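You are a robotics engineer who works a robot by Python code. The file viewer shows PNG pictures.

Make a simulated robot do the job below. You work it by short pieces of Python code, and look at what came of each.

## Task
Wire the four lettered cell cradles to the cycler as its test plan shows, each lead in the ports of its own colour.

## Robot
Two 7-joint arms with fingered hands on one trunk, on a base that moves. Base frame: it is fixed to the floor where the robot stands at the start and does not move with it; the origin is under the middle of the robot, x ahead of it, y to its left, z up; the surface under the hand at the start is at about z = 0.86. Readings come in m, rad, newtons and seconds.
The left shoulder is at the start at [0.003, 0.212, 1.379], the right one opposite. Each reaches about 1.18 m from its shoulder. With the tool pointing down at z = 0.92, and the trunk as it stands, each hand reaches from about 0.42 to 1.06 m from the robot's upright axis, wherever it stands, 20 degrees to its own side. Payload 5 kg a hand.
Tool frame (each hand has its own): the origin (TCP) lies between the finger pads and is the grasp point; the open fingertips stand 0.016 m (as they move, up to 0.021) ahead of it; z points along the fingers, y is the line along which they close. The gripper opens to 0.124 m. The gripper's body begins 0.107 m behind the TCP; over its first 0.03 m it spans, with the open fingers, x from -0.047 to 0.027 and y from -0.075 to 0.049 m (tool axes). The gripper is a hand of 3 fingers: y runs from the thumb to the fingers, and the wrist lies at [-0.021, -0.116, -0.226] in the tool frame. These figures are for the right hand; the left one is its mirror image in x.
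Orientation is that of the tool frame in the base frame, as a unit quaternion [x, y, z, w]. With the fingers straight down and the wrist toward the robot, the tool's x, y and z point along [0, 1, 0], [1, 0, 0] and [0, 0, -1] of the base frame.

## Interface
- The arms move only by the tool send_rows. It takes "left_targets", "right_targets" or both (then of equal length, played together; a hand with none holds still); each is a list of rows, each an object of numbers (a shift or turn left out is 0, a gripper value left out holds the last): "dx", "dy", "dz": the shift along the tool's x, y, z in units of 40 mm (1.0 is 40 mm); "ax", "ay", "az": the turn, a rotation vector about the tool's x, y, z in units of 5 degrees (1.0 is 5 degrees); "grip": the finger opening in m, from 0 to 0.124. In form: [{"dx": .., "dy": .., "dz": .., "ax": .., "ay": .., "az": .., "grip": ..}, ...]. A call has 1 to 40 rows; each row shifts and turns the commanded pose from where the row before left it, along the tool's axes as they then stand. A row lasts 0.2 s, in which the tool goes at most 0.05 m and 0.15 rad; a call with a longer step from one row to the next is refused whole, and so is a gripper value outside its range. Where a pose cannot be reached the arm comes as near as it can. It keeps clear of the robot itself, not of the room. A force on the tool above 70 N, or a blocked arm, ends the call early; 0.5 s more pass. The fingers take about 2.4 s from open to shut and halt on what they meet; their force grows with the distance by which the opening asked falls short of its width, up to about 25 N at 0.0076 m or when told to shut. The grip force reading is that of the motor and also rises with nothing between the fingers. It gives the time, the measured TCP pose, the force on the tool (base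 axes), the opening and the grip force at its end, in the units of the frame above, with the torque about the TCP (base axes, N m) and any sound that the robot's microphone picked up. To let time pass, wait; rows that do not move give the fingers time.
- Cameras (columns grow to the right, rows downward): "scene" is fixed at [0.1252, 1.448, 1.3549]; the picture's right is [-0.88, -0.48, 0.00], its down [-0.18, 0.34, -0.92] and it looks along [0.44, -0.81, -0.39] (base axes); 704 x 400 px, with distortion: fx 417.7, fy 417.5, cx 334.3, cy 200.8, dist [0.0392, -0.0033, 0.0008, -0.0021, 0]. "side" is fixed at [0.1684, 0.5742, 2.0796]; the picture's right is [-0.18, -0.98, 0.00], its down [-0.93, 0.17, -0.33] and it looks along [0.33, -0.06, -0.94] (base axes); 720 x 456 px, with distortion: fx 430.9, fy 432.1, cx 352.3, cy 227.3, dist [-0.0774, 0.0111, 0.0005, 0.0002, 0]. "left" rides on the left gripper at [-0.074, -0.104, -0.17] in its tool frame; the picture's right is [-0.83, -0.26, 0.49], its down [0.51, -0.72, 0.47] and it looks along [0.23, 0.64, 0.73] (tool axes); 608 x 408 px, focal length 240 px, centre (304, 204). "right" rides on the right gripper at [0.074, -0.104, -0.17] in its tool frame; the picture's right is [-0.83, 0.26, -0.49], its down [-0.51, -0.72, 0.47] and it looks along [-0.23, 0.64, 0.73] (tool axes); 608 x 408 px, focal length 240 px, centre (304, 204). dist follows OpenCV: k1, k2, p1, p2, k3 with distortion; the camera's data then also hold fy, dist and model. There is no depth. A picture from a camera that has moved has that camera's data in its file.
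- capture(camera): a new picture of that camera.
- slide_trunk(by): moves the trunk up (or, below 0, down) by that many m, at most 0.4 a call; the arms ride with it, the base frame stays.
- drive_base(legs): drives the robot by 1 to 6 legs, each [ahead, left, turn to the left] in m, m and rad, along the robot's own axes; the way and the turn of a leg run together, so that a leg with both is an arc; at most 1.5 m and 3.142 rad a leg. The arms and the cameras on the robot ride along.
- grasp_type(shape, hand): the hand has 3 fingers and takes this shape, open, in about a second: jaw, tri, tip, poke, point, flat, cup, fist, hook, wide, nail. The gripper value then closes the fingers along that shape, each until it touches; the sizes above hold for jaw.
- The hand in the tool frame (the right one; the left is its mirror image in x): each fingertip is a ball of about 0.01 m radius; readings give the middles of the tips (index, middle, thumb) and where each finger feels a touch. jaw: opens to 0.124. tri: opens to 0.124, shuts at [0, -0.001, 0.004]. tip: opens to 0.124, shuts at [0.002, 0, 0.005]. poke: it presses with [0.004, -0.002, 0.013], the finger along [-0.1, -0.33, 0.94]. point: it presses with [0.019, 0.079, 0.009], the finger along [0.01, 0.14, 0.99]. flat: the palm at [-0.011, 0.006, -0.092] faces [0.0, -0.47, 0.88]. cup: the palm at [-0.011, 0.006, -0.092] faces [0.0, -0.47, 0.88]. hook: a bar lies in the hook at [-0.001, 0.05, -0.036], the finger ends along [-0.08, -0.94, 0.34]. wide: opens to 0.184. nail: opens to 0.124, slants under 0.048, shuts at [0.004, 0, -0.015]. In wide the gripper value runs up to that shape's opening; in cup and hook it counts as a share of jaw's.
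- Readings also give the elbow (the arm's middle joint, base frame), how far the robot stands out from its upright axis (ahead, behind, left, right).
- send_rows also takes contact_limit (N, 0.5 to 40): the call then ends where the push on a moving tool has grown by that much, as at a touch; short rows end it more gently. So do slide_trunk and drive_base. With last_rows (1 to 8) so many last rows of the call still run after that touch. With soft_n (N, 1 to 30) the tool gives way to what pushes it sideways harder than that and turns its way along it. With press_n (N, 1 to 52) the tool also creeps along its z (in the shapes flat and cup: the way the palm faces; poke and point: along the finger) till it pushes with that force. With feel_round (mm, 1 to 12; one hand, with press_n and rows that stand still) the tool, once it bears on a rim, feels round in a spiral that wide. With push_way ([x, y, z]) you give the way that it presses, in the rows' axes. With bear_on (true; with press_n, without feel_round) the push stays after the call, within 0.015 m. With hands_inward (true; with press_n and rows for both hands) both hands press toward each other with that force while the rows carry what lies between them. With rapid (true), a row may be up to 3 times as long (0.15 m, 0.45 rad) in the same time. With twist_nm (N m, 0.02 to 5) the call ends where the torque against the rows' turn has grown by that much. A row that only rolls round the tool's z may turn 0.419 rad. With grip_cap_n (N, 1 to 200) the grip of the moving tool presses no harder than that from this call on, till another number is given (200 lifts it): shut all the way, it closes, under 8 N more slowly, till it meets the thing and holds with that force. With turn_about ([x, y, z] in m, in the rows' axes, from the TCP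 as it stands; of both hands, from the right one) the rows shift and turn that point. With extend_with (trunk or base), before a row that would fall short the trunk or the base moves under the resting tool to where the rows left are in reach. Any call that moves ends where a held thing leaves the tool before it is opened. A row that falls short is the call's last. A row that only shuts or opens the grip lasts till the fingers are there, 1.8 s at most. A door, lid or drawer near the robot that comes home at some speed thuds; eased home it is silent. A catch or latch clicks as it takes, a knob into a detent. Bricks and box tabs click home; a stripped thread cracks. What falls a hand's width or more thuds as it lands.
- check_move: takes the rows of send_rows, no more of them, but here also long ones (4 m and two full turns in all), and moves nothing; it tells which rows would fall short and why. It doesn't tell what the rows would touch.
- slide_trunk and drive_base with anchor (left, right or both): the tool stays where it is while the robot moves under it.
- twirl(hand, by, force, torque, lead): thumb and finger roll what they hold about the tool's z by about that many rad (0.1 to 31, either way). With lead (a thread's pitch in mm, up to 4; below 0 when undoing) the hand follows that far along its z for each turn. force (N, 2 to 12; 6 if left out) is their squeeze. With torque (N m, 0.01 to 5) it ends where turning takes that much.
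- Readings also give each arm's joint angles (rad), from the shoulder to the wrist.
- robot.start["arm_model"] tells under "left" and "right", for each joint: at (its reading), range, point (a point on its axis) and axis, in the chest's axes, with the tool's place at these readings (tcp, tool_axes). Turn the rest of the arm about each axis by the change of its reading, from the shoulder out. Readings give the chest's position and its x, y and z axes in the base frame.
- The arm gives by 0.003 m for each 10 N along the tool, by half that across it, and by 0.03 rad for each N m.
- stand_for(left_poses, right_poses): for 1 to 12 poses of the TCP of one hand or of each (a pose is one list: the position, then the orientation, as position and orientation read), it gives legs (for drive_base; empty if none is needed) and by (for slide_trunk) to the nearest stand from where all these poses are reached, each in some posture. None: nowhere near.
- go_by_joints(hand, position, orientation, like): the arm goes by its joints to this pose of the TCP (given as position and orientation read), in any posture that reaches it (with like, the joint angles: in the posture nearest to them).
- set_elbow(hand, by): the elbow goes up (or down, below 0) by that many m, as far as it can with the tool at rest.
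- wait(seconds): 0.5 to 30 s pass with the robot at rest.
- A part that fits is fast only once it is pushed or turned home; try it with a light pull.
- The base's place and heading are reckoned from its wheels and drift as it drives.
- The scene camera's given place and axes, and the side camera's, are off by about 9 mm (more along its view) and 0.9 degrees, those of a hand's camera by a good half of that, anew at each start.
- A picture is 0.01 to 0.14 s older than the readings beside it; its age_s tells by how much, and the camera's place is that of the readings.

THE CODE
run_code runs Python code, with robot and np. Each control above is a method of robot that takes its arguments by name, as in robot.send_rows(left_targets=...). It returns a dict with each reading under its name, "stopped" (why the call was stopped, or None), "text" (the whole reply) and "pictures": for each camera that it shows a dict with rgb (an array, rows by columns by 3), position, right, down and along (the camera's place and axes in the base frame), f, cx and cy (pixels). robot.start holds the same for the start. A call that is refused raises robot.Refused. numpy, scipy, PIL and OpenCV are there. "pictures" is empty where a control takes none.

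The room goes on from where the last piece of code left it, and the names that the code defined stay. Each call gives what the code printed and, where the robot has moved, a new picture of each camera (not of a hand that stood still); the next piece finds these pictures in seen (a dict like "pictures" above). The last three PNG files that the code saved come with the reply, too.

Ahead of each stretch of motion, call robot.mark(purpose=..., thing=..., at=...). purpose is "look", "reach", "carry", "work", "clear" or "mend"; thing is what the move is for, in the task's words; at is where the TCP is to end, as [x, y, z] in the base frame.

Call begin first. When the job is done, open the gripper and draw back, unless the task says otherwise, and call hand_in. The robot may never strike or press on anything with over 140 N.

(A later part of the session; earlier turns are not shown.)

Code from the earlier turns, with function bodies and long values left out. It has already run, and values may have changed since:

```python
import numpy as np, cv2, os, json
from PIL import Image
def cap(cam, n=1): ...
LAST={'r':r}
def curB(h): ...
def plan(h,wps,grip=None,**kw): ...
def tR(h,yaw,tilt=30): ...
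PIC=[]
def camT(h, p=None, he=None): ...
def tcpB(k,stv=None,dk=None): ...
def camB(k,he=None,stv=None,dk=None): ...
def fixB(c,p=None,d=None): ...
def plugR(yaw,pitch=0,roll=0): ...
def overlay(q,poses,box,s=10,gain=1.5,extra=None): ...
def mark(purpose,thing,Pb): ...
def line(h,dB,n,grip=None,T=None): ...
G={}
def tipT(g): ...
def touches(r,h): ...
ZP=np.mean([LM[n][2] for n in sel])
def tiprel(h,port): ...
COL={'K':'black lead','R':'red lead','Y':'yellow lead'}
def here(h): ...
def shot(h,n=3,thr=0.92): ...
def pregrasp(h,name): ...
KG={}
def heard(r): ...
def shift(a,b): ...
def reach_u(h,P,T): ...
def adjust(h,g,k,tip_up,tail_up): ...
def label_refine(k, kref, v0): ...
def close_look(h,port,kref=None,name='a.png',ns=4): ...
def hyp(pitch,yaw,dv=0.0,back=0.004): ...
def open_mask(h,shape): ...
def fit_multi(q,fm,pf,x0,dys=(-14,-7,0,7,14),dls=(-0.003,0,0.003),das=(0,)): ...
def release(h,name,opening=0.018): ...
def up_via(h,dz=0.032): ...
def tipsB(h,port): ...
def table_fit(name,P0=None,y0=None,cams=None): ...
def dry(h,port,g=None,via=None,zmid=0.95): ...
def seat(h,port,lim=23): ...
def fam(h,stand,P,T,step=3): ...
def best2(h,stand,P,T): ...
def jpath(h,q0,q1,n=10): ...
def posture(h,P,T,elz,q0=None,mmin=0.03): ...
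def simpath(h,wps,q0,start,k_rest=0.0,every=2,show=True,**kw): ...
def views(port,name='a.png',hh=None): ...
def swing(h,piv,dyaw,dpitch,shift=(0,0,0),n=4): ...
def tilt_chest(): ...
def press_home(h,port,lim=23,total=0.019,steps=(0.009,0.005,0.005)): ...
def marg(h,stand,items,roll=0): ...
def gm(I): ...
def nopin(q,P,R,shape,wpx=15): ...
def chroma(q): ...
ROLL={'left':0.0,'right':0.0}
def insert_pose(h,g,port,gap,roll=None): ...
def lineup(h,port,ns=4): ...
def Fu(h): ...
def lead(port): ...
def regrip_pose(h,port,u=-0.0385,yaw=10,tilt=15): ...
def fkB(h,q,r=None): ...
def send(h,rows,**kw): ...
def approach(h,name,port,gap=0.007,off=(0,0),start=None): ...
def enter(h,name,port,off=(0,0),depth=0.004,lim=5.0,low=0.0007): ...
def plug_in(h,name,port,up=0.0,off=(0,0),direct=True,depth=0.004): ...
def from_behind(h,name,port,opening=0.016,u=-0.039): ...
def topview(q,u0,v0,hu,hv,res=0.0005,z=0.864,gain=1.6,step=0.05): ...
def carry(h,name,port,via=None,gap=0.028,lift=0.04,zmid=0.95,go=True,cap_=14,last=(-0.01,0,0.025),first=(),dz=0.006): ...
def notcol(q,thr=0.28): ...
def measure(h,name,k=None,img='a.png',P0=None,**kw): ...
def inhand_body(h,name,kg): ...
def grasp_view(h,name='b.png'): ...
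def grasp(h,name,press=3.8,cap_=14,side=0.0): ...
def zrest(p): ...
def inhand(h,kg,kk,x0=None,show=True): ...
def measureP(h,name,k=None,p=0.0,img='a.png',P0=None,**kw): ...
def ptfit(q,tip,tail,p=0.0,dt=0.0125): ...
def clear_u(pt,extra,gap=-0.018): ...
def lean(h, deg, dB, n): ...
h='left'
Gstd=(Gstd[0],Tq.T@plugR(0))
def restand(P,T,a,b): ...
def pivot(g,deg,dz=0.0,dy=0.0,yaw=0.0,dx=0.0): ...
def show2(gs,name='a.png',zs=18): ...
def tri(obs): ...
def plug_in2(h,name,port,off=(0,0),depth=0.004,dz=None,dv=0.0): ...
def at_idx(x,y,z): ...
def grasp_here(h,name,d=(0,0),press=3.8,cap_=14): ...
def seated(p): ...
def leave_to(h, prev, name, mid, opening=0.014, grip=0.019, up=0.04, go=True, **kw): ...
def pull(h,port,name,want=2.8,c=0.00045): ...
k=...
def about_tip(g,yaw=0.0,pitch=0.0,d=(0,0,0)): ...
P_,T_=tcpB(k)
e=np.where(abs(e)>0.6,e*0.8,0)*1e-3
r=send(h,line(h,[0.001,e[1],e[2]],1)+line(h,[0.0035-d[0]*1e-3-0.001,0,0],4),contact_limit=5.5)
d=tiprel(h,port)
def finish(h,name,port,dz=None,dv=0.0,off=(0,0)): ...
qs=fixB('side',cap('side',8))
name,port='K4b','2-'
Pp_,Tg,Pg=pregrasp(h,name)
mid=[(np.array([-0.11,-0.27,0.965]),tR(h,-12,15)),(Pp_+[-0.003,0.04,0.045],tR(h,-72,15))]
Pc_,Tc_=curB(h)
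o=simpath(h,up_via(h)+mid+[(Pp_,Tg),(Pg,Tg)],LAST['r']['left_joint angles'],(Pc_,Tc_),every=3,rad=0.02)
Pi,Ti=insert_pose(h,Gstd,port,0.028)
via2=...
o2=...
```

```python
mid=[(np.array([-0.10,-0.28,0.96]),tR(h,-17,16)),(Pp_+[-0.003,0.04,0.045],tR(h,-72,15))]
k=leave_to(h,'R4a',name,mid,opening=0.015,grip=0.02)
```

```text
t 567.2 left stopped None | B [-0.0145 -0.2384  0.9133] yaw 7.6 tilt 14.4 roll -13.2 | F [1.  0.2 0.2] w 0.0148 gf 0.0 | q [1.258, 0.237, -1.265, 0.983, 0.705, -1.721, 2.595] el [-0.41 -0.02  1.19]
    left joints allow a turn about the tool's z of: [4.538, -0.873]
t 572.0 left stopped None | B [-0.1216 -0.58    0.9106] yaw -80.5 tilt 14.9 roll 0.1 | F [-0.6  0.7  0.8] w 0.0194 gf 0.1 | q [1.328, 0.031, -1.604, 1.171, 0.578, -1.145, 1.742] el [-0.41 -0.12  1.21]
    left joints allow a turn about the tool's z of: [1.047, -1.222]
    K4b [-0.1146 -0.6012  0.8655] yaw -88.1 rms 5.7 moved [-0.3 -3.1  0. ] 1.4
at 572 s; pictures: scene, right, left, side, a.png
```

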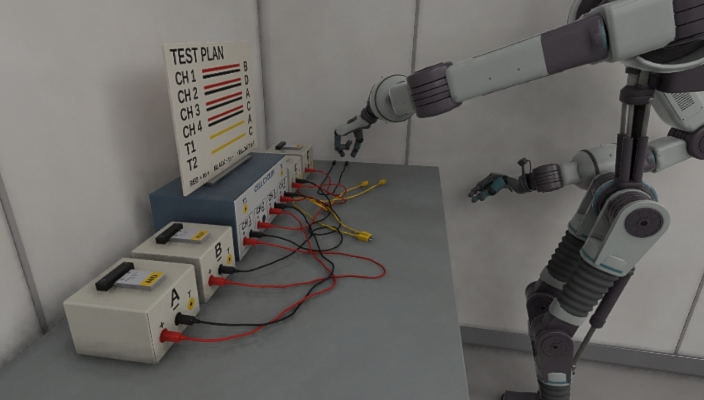

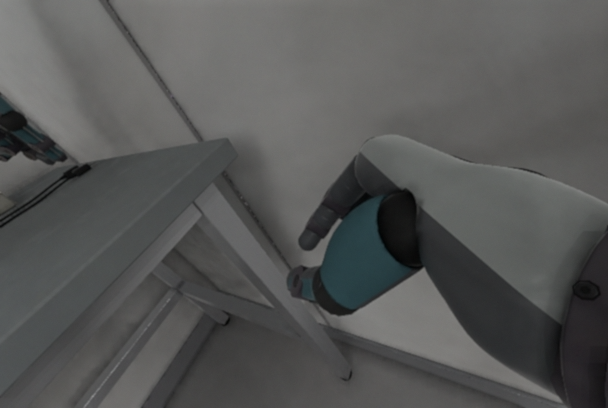

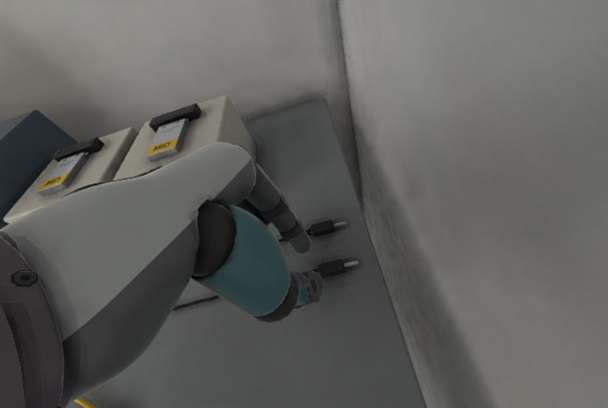

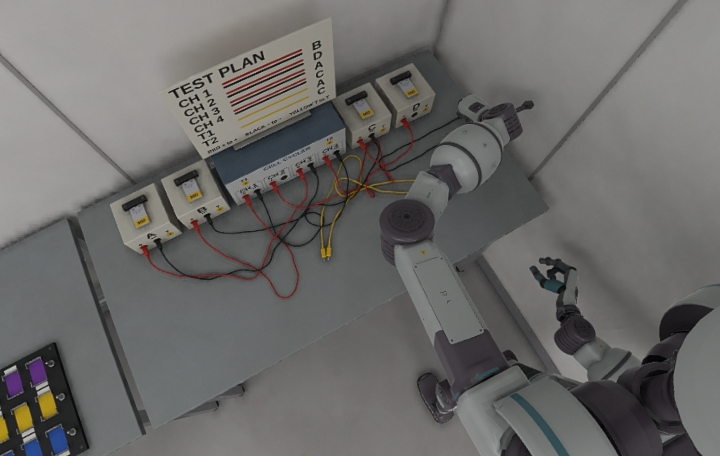

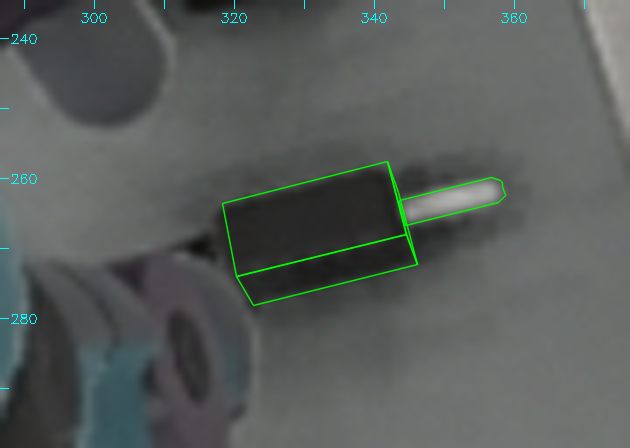

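```python
qs=fixB('side',cap('side',24)); qc=fixB('scene',cap('scene',16))
Image.fromarray(topview(qs,-0.165,-0.13,0.175,0.33,0.0004,ZP,1.9,0.05)).save('a.png')
Image.fromarray(overlay(qc,[],(262,160,400,265),11,gain=2.0)).save('b.png')
```

```text
at 572 s; pictures: a.png, b.png
```

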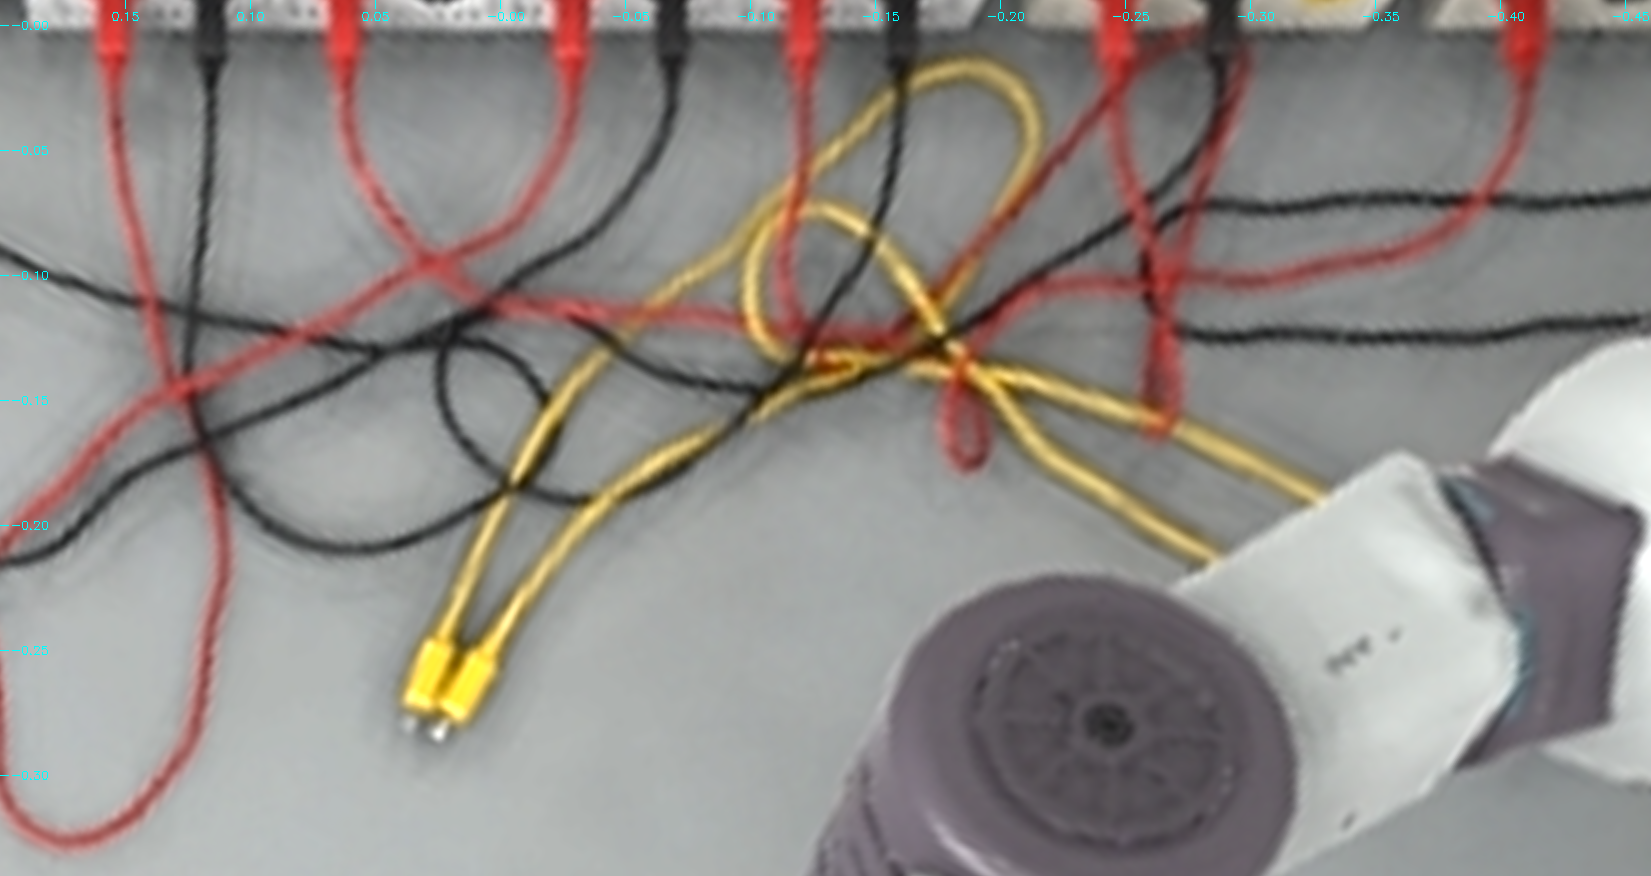

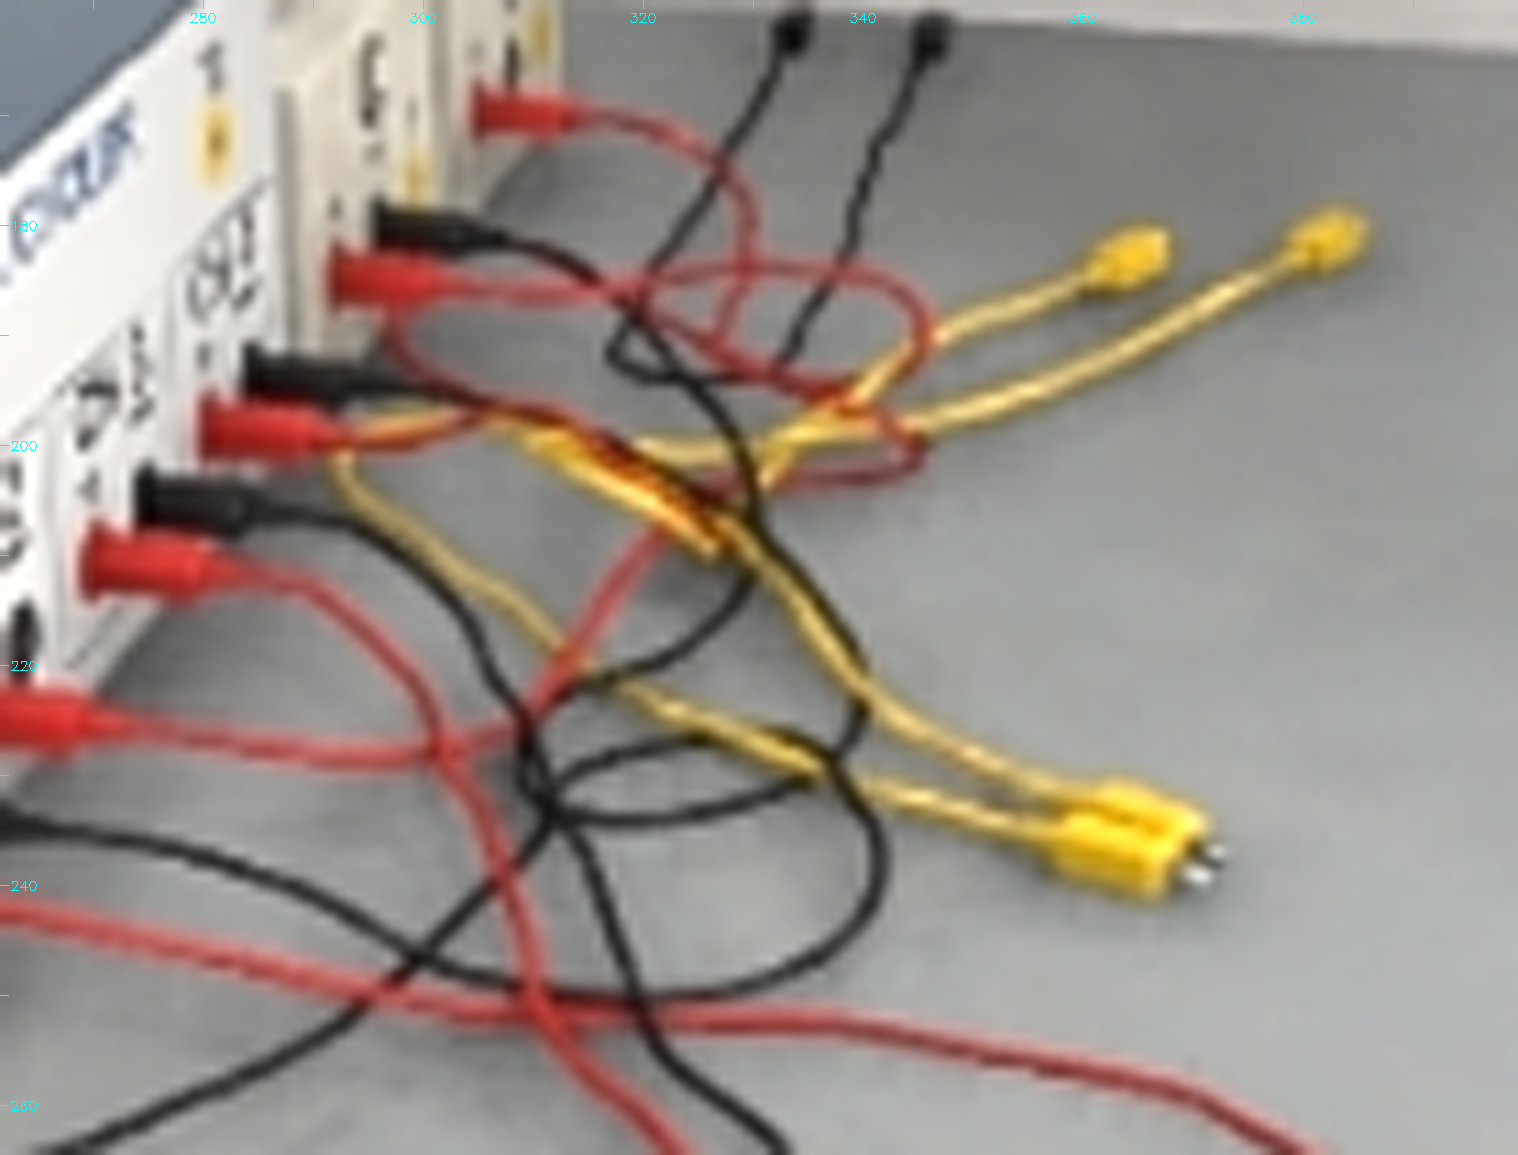

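```python
for i in range(-8,0): print(i,tcpB(PIC[i])[0].round(3))
Image.fromarray(overlay(camB(PIC[-3]),[],(140,20,350,200),7,gain=1.7)).save('a.png')
Image.fromarray(overlay(camB(PIC[-2]),[],(115,25,325,205),7,gain=1.7)).save('b.png')
Image.fromarray(overlay(camB(PIC[-6]),[],(140,0,350,180),7,gain=1.7)).save('c.png')
```

```text
-8 [-0.214 -0.196  0.91 ]
-7 [-0.216 -0.205  0.877]
-6 [-0.065 -0.279  0.908]
-5 [-0.309 -0.394  0.912]
-4 [-0.316 -0.398  0.877]
-3 [-0.064 -0.237  0.906]
-2 [-0.035 -0.236  0.903]
-1 [-0.121 -0.58   0.911]
at 572 s; pictures: a.png, b.png, c.png
```

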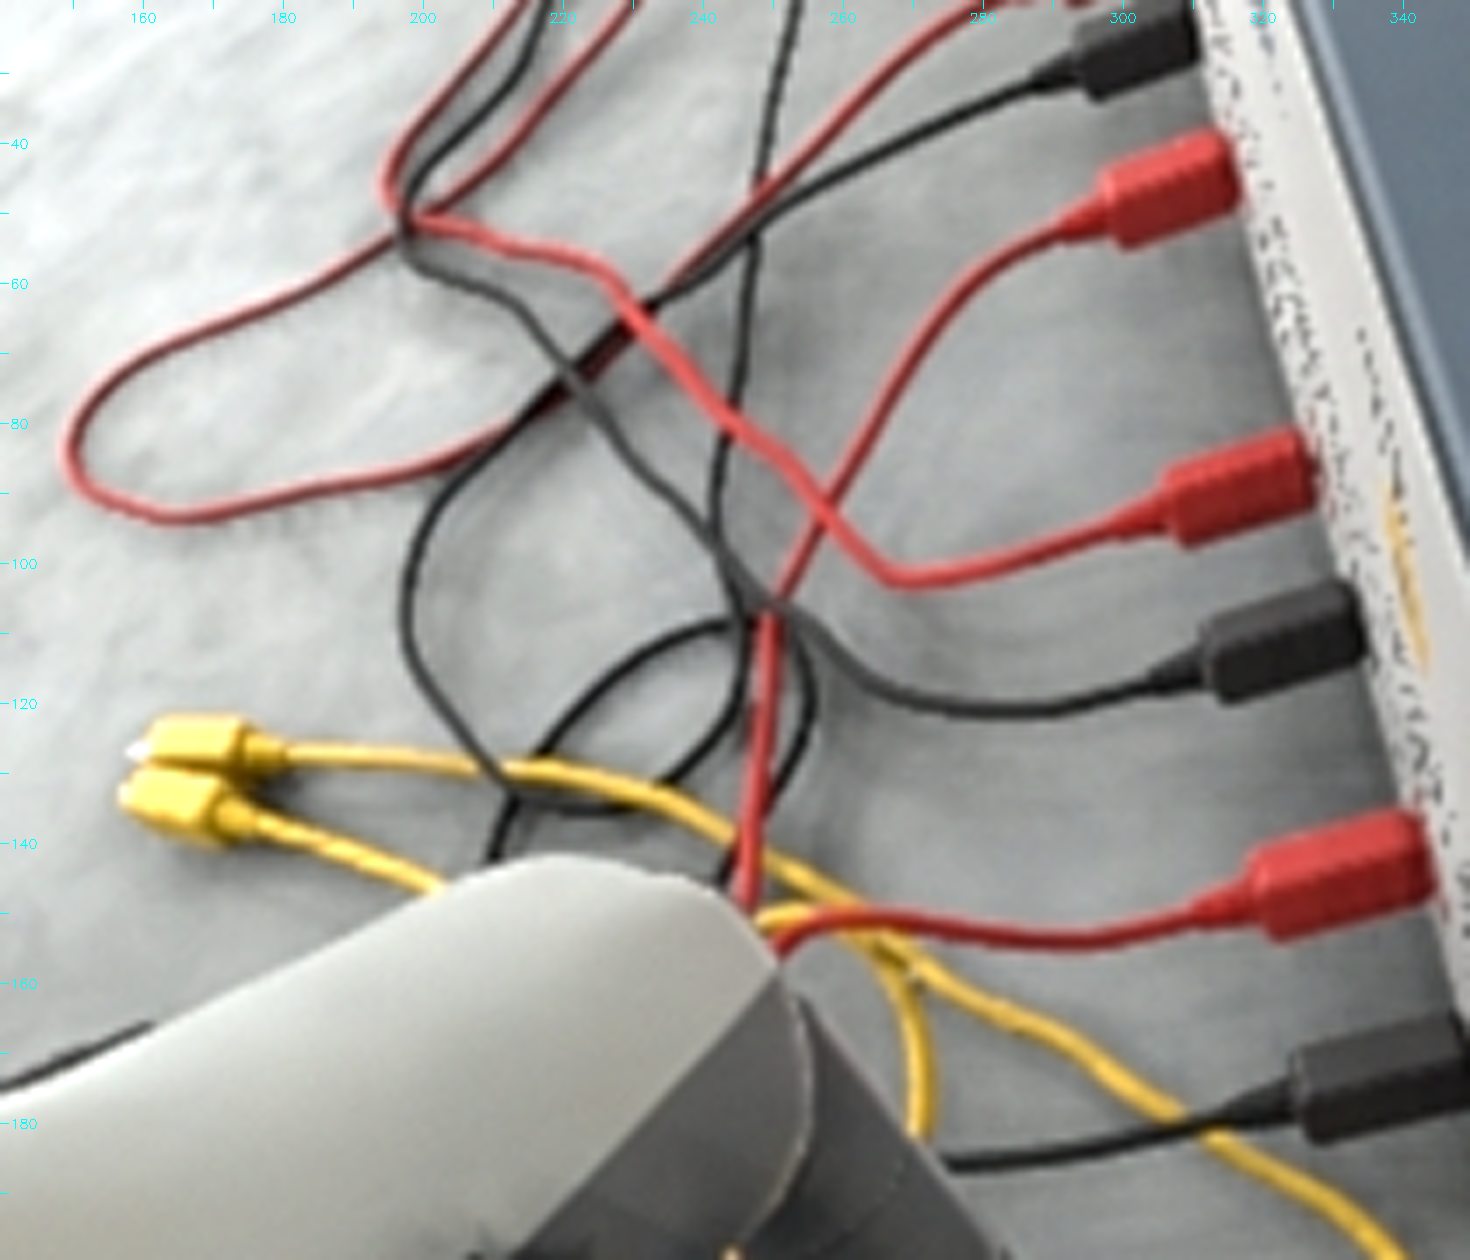

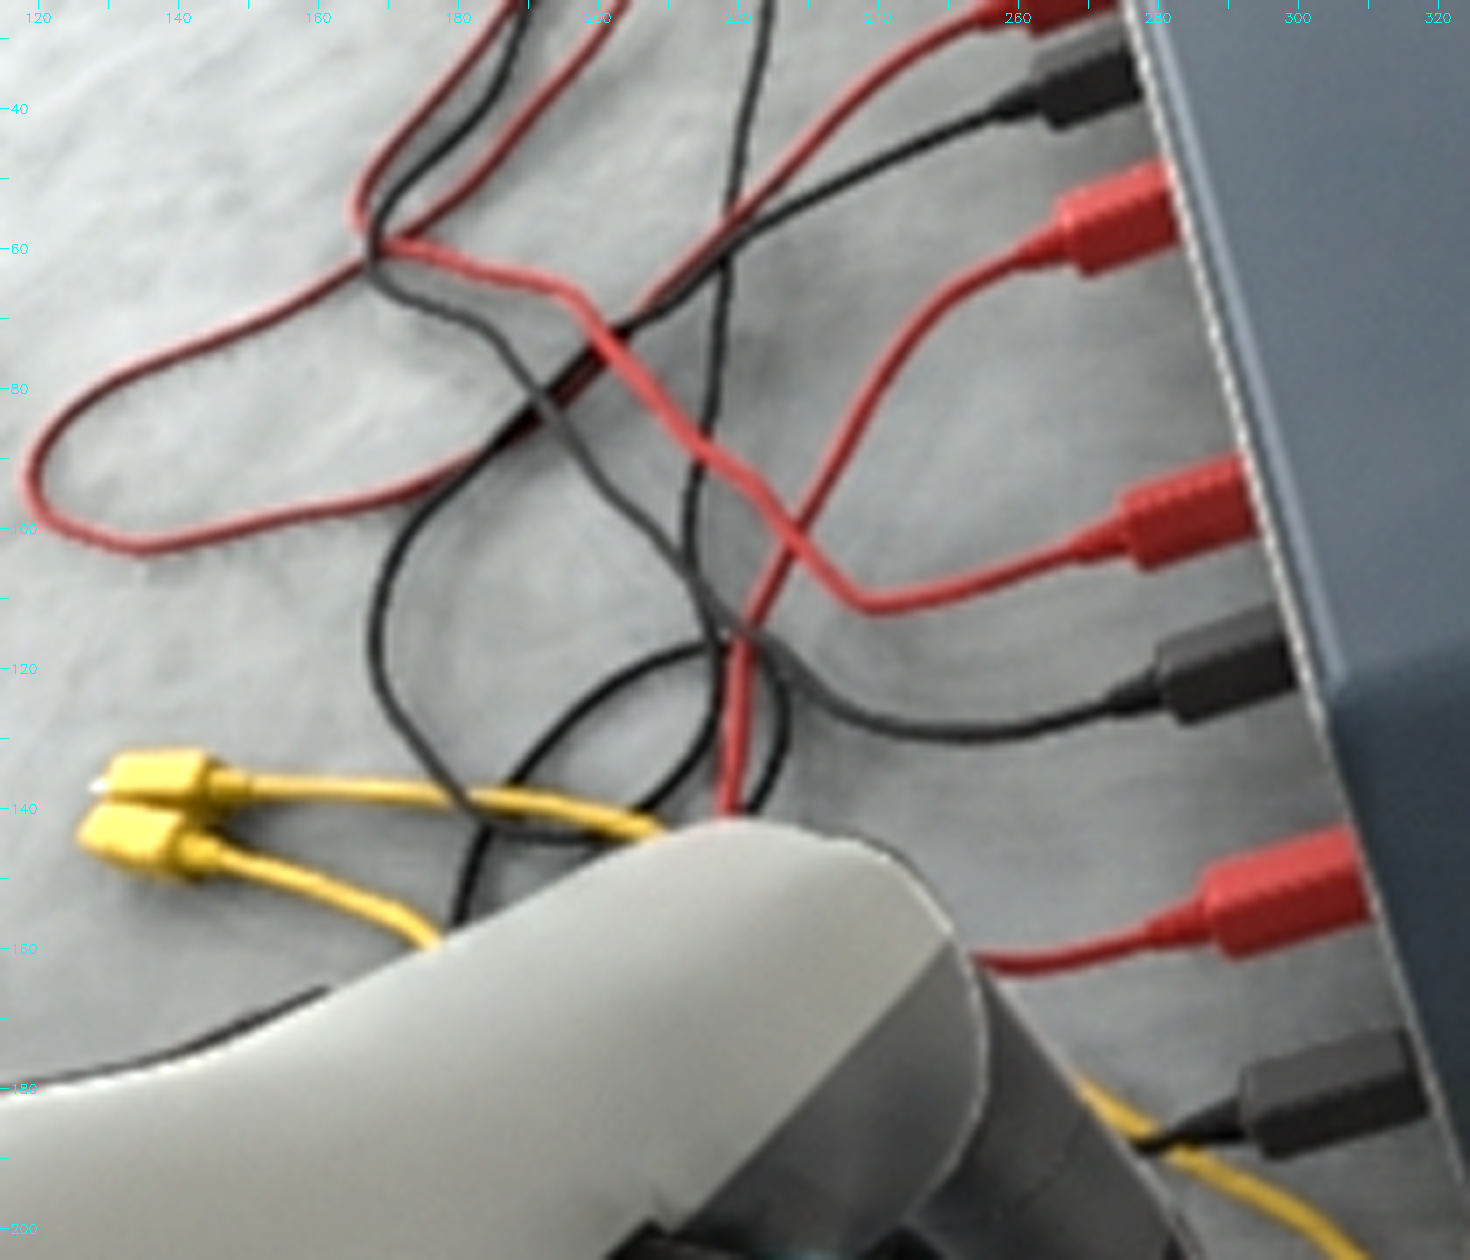

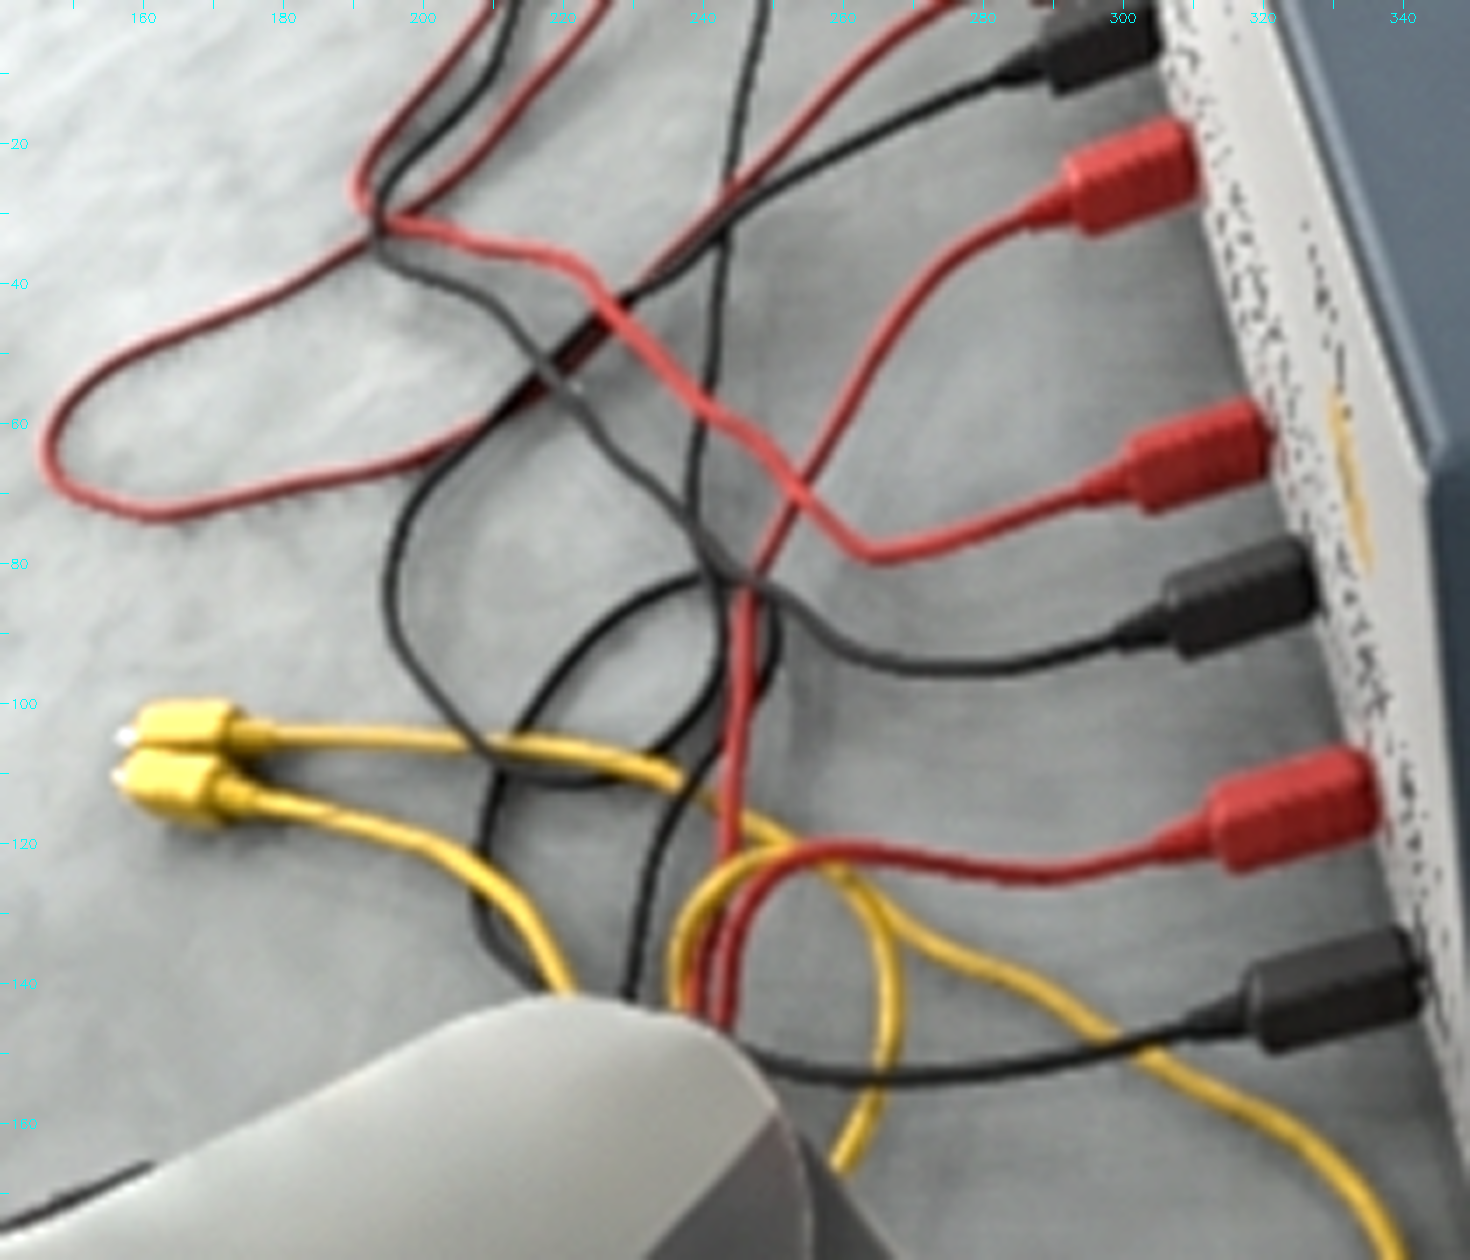

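```python
ROLL[h]=np.radians(-4)
ok=grasp(h,name); print(ok)
if ok:
    Pc_,Tc_=here(h); Pv,Tv=np.array([-0.15,-0.09,0.975]),tR(h,-22,17)
    wps=[(Pc_+[0,0,0.05],Tc_),(np.array([-0.2,-0.52,0.975]),tR(h,-72,15)),(np.array([-0.19,-0.25,0.985]),tR(h,-42,16)),(Pv,Tv)]
    rows=plan(h,wps,start=(Pc_,Tc_),rad=0.03,wmax=0.125,vmax=0.035); c=robot.check_move(left_targets=rows); print(len(rows),c['text'][:200])
    if c['text'].startswith('every row is in reach'):
        mark('carry',COL['K'],insert_pose(h,G[h],port,0.028)[0]); r=send(h,rows,grip_cap_n=14); touches(r,h); k=shot(h,2,thr=0.9)
        qs=fixB('side',cap('side',8)); Image.fromarray(topview(qs,-0.165,-0.33,0.175,0.33,0.0005,ZP,1.9,0.05)).save('a.png')
```

```text
t 573.2 left stopped None | B [-0.1144 -0.5934  0.8806] yaw -79.2 tilt 14.8 roll -0.2 | F [-0.5  0.1  0.5] w 0.0194 gf 0.1 | q [1.299, -0.026, -1.621, 1.054, 0.567, -1.098, 1.747] el [-0.42 -0.15  1.2 ]
    left joints allow a turn about the tool's z of: [1.047, -0.873]
t 575.2 left stopped None | B [-0.1156 -0.5935  0.8756] yaw -79.2 tilt 15.1 roll -0.3 | F [-1.3  0.2  2.5] w 0.0061 gf 14.3 | q [1.293, -0.028, -1.62, 1.047, 0.567, -1.093, 1.745] el [-0.42 -0.14  1.2 ]
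    left_touch: [[-0.0029, 0.0043, 0.0058], -, [0.0015, -0.0107, 0.0067]] / left joints allow a turn about the tool's z of: [1.047, -0.873]
   tips [-0.0036, 0.0107, 0.0049] [0.0, -0.0174, 0.004] mid [0.0133, -0.005, -0.0602] | tip z [np.float64(0.8717), np.float64(0.8718)] touch z [np.float64(0.8707), None, np.float64(0.8688)]
   in hand [-0.0056 -0.0031  0.013 ] skew -11.9 tip [-0.0316 -0.0087  0.02  ] rms 5.3 [ 5.8  5.8 12.3  5.8 12.3] tcp z at grasp 0.8766
True
21 every row is in reach
left fingertips at the last pose, as now bent (base frame): [[0.671, 0.54, 0.969], [0.634, 0.526, 1.028], [0.664, 0.513, 0.971]]
t 579.9 left stopped None | B [-0.1502 -0.0897  0.9732] yaw -21.9 tilt 17.4 roll -0.0 | F [-0.1 -0.9 -0.3] w 0.0054 gf 6.5 | q [1.267, 0.775, -1.45, 1.822, 0.588, -1.747, 2.41] el [-0.48  0.22  1.23]
    left_touch: [[-0.0023, 0.0036, 0.0057], -, [-0.0008, -0.0093, 0.0039]] / left joints allow a turn about the tool's z of: [2.269, -0.873]
   tips [-0.003, 0.0109, 0.0067] [-0.0014, -0.0168, 0.004] mid [0.0119, -0.0023, -0.0713] | tip z [np.float64(0.9677), np.float64(0.9698)] touch z [np.float64(0.9684), None, np.float64(0.9697)]
   refine n=5 [ 0.5 -0.4 -0.7  0.7 -0.3  0.5] rms px 0.04
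at 581 s; pictures: scene, right, left, side, b.png, a.png
```

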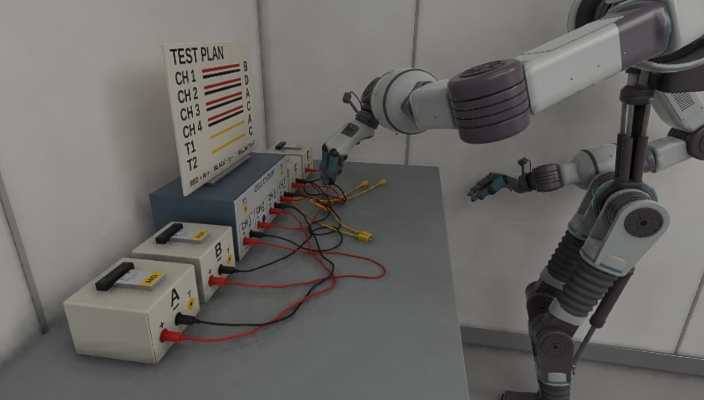

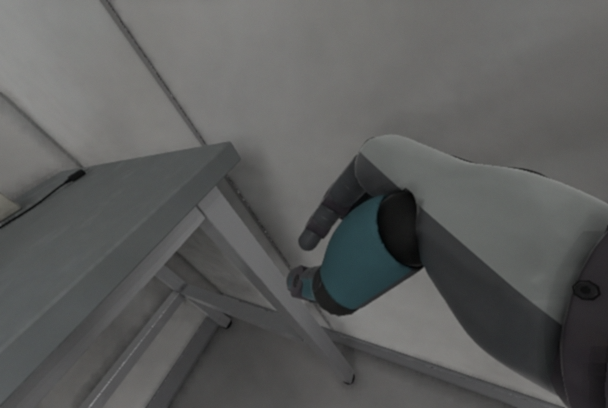

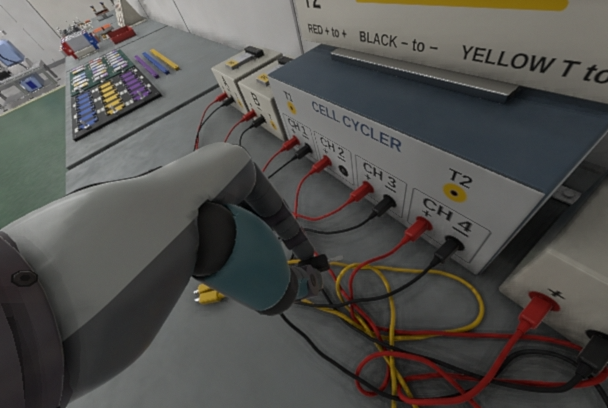

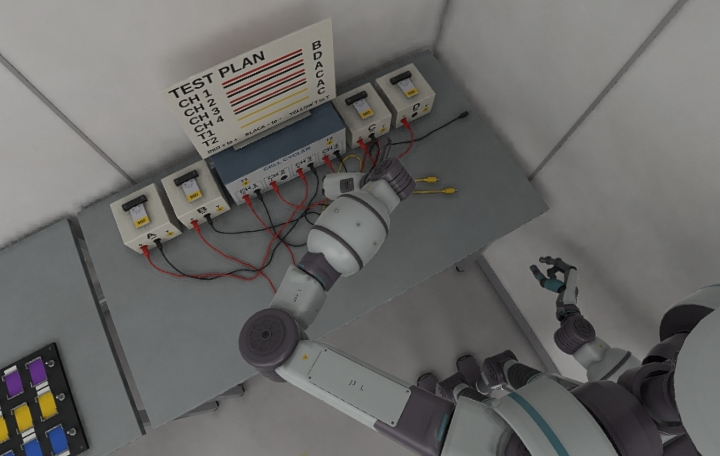

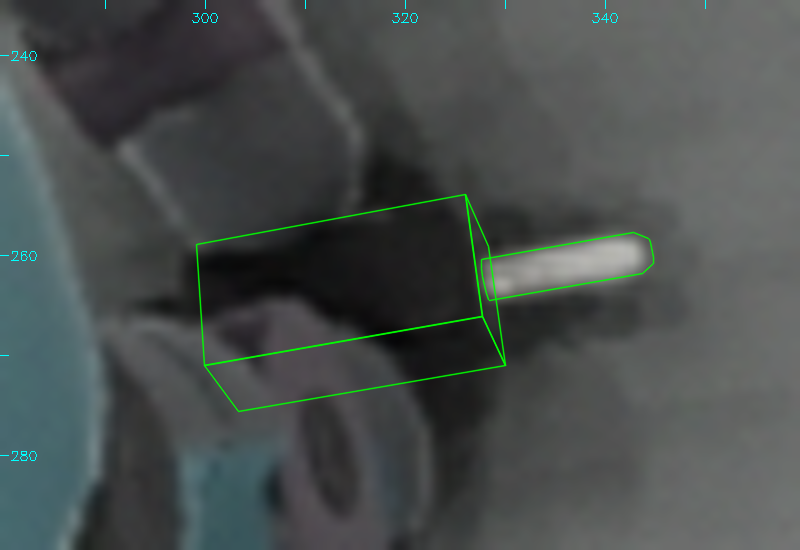

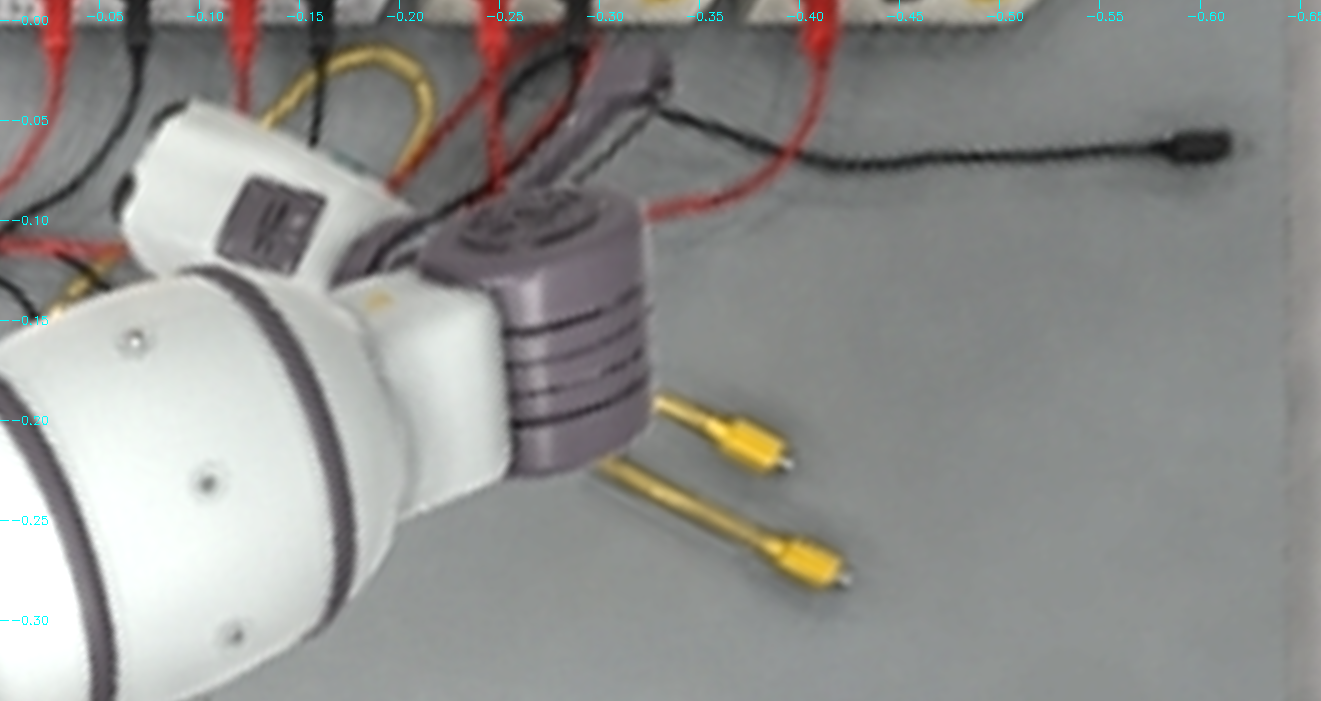

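```python
G[h]=inhand(h,KG[h],k)
Pi,Ti=insert_pose(h,G[h],port,0.028); Pi=Pi+[0,0,0.005]
rows=plan(h,[(np.array([-0.095,0.015,0.965]),tR(h,3,16)),(Pi+[-0.004,0,0.028],Ti),(Pi,Ti)],start=here(h),rad=0.02,wmax=0.125,vmax=0.03); c=robot.check_move(left_targets=rows+line(h,[0.055,0,-0.003],4,T=Ti)); print(len(rows),c['text'][:200])
if c['text'].startswith('every row is in reach'):
    mark('carry',COL['K'],Pi); r=send(h,rows,grip_cap_n=14); touches(r,h); k=lineup(h,port)
```

```text
in hand [-0.0056 -0.0033  0.013 ] skew -1.5 tip [-0.0321 -0.004   0.0201] rms 8.6 [11.2 11.2 11.2 11.2 11.2] tcp z at grasp 0.8766
9 every row is in reach
left fingertips at the last pose, as now bent (base frame): [[0.757, 0.701, 0.9], [0.728, 0.68, 0.971], [0.764, 0.674, 0.903]]
t 583.3 left stopped None | B [-0.0644  0.0313  0.9092] yaw 1.6 tilt 14.9 roll -4.0 | F [0.8 0.4 0.1] w 0.0055 gf 6.0 | q [1.22, 0.721, -1.368, 1.382, 0.691, -1.67, 2.475] el [-0.48  0.2   1.21]
    left_touch: [[-0.002, 0.0035, 0.0049], -, [-0.0007, -0.0089, 0.0035]] / left joints allow a turn about the tool's z of: [6.283, -1.047]
   tips [-0.0033, 0.0112, 0.0054] [0.0, -0.0166, 0.0039] mid [0.0119, -0.0023, -0.0713] | tip z [np.float64(0.904), np.float64(0.9066)] touch z [np.float64(0.9047), None, np.float64(0.9066)]
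   refine n=1 [-0.   0.  -0.  -0.  -0.1 -0.1] rms px 0.01
   in hand [-0.005  -0.0029  0.0128] skew -1.0 tip [-0.0316 -0.0034  0.0199] rms 6.5 [5.6 5.7 5.7 5.7 5.6] tcp z at grasp 0.8766
   tip moved in hand [ 0.6  0.6 -0.2] tip-port [-28.3   1.6   4.5] ['T1'] chest 0.1105
at 584 s; pictures: scene, left, side, a.png
```

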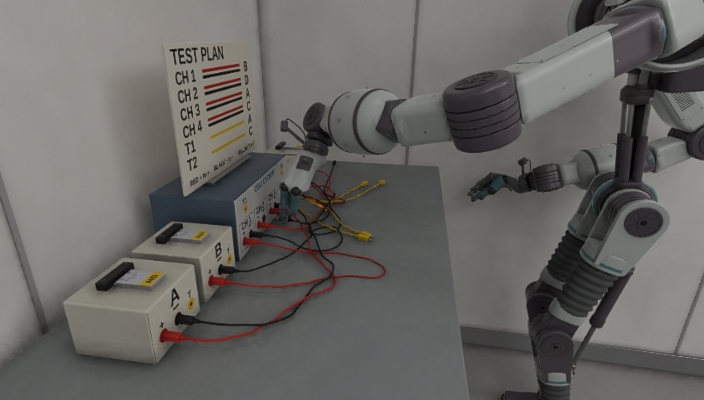

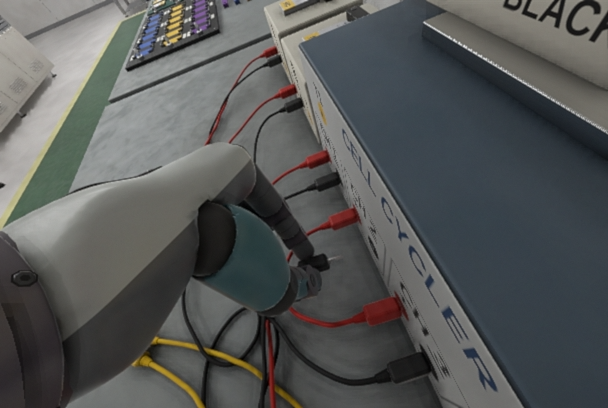

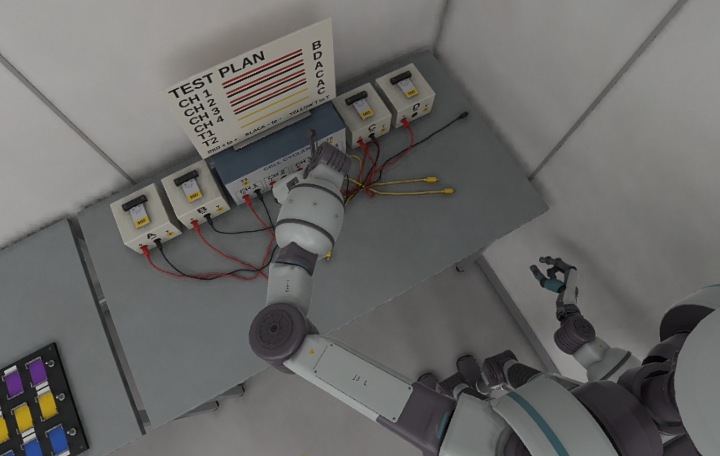

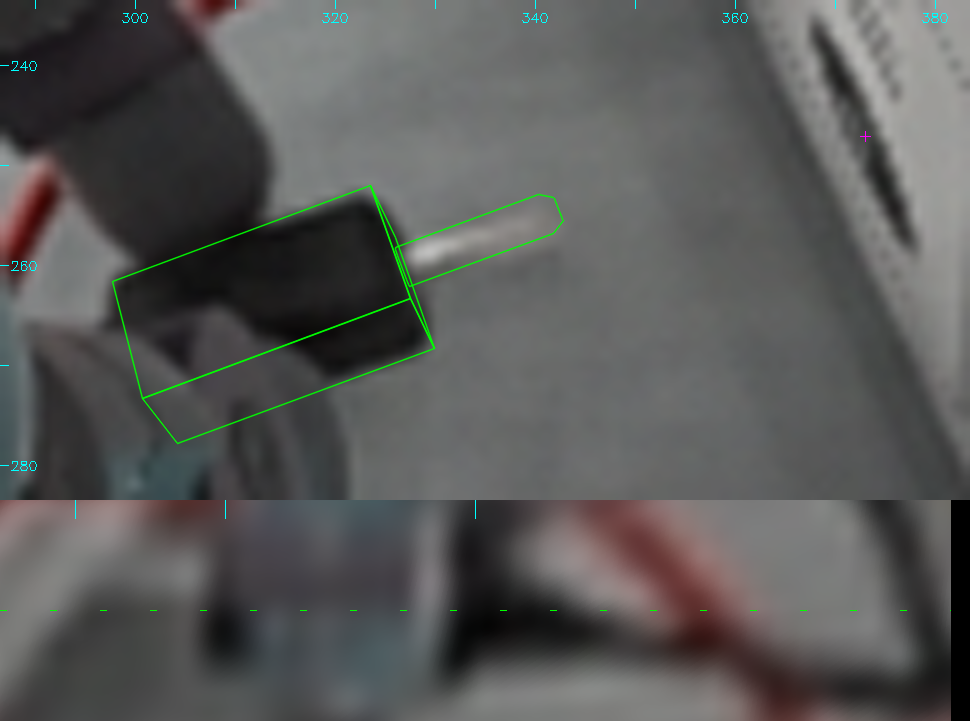

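```python
qc=fixB('scene',cap('scene',24)); q=camB(k); P_,T_=tcpB(k)
show2([None,G[h],adjust(h,G[h],k,0.002,-0.002),adjust(h,G[h],k,0.004,-0.002)])
```

```text
tip-port [-28.3   1.6   4.5] pitch -0.1 yaw 0.6
tip-port [-28.4   0.8   6.5] pitch 4.7 yaw -1.3
tip-port [-28.4   0.    8.5] pitch 7.1 yaw -2.2
at 584 s; pictures: a.png
```

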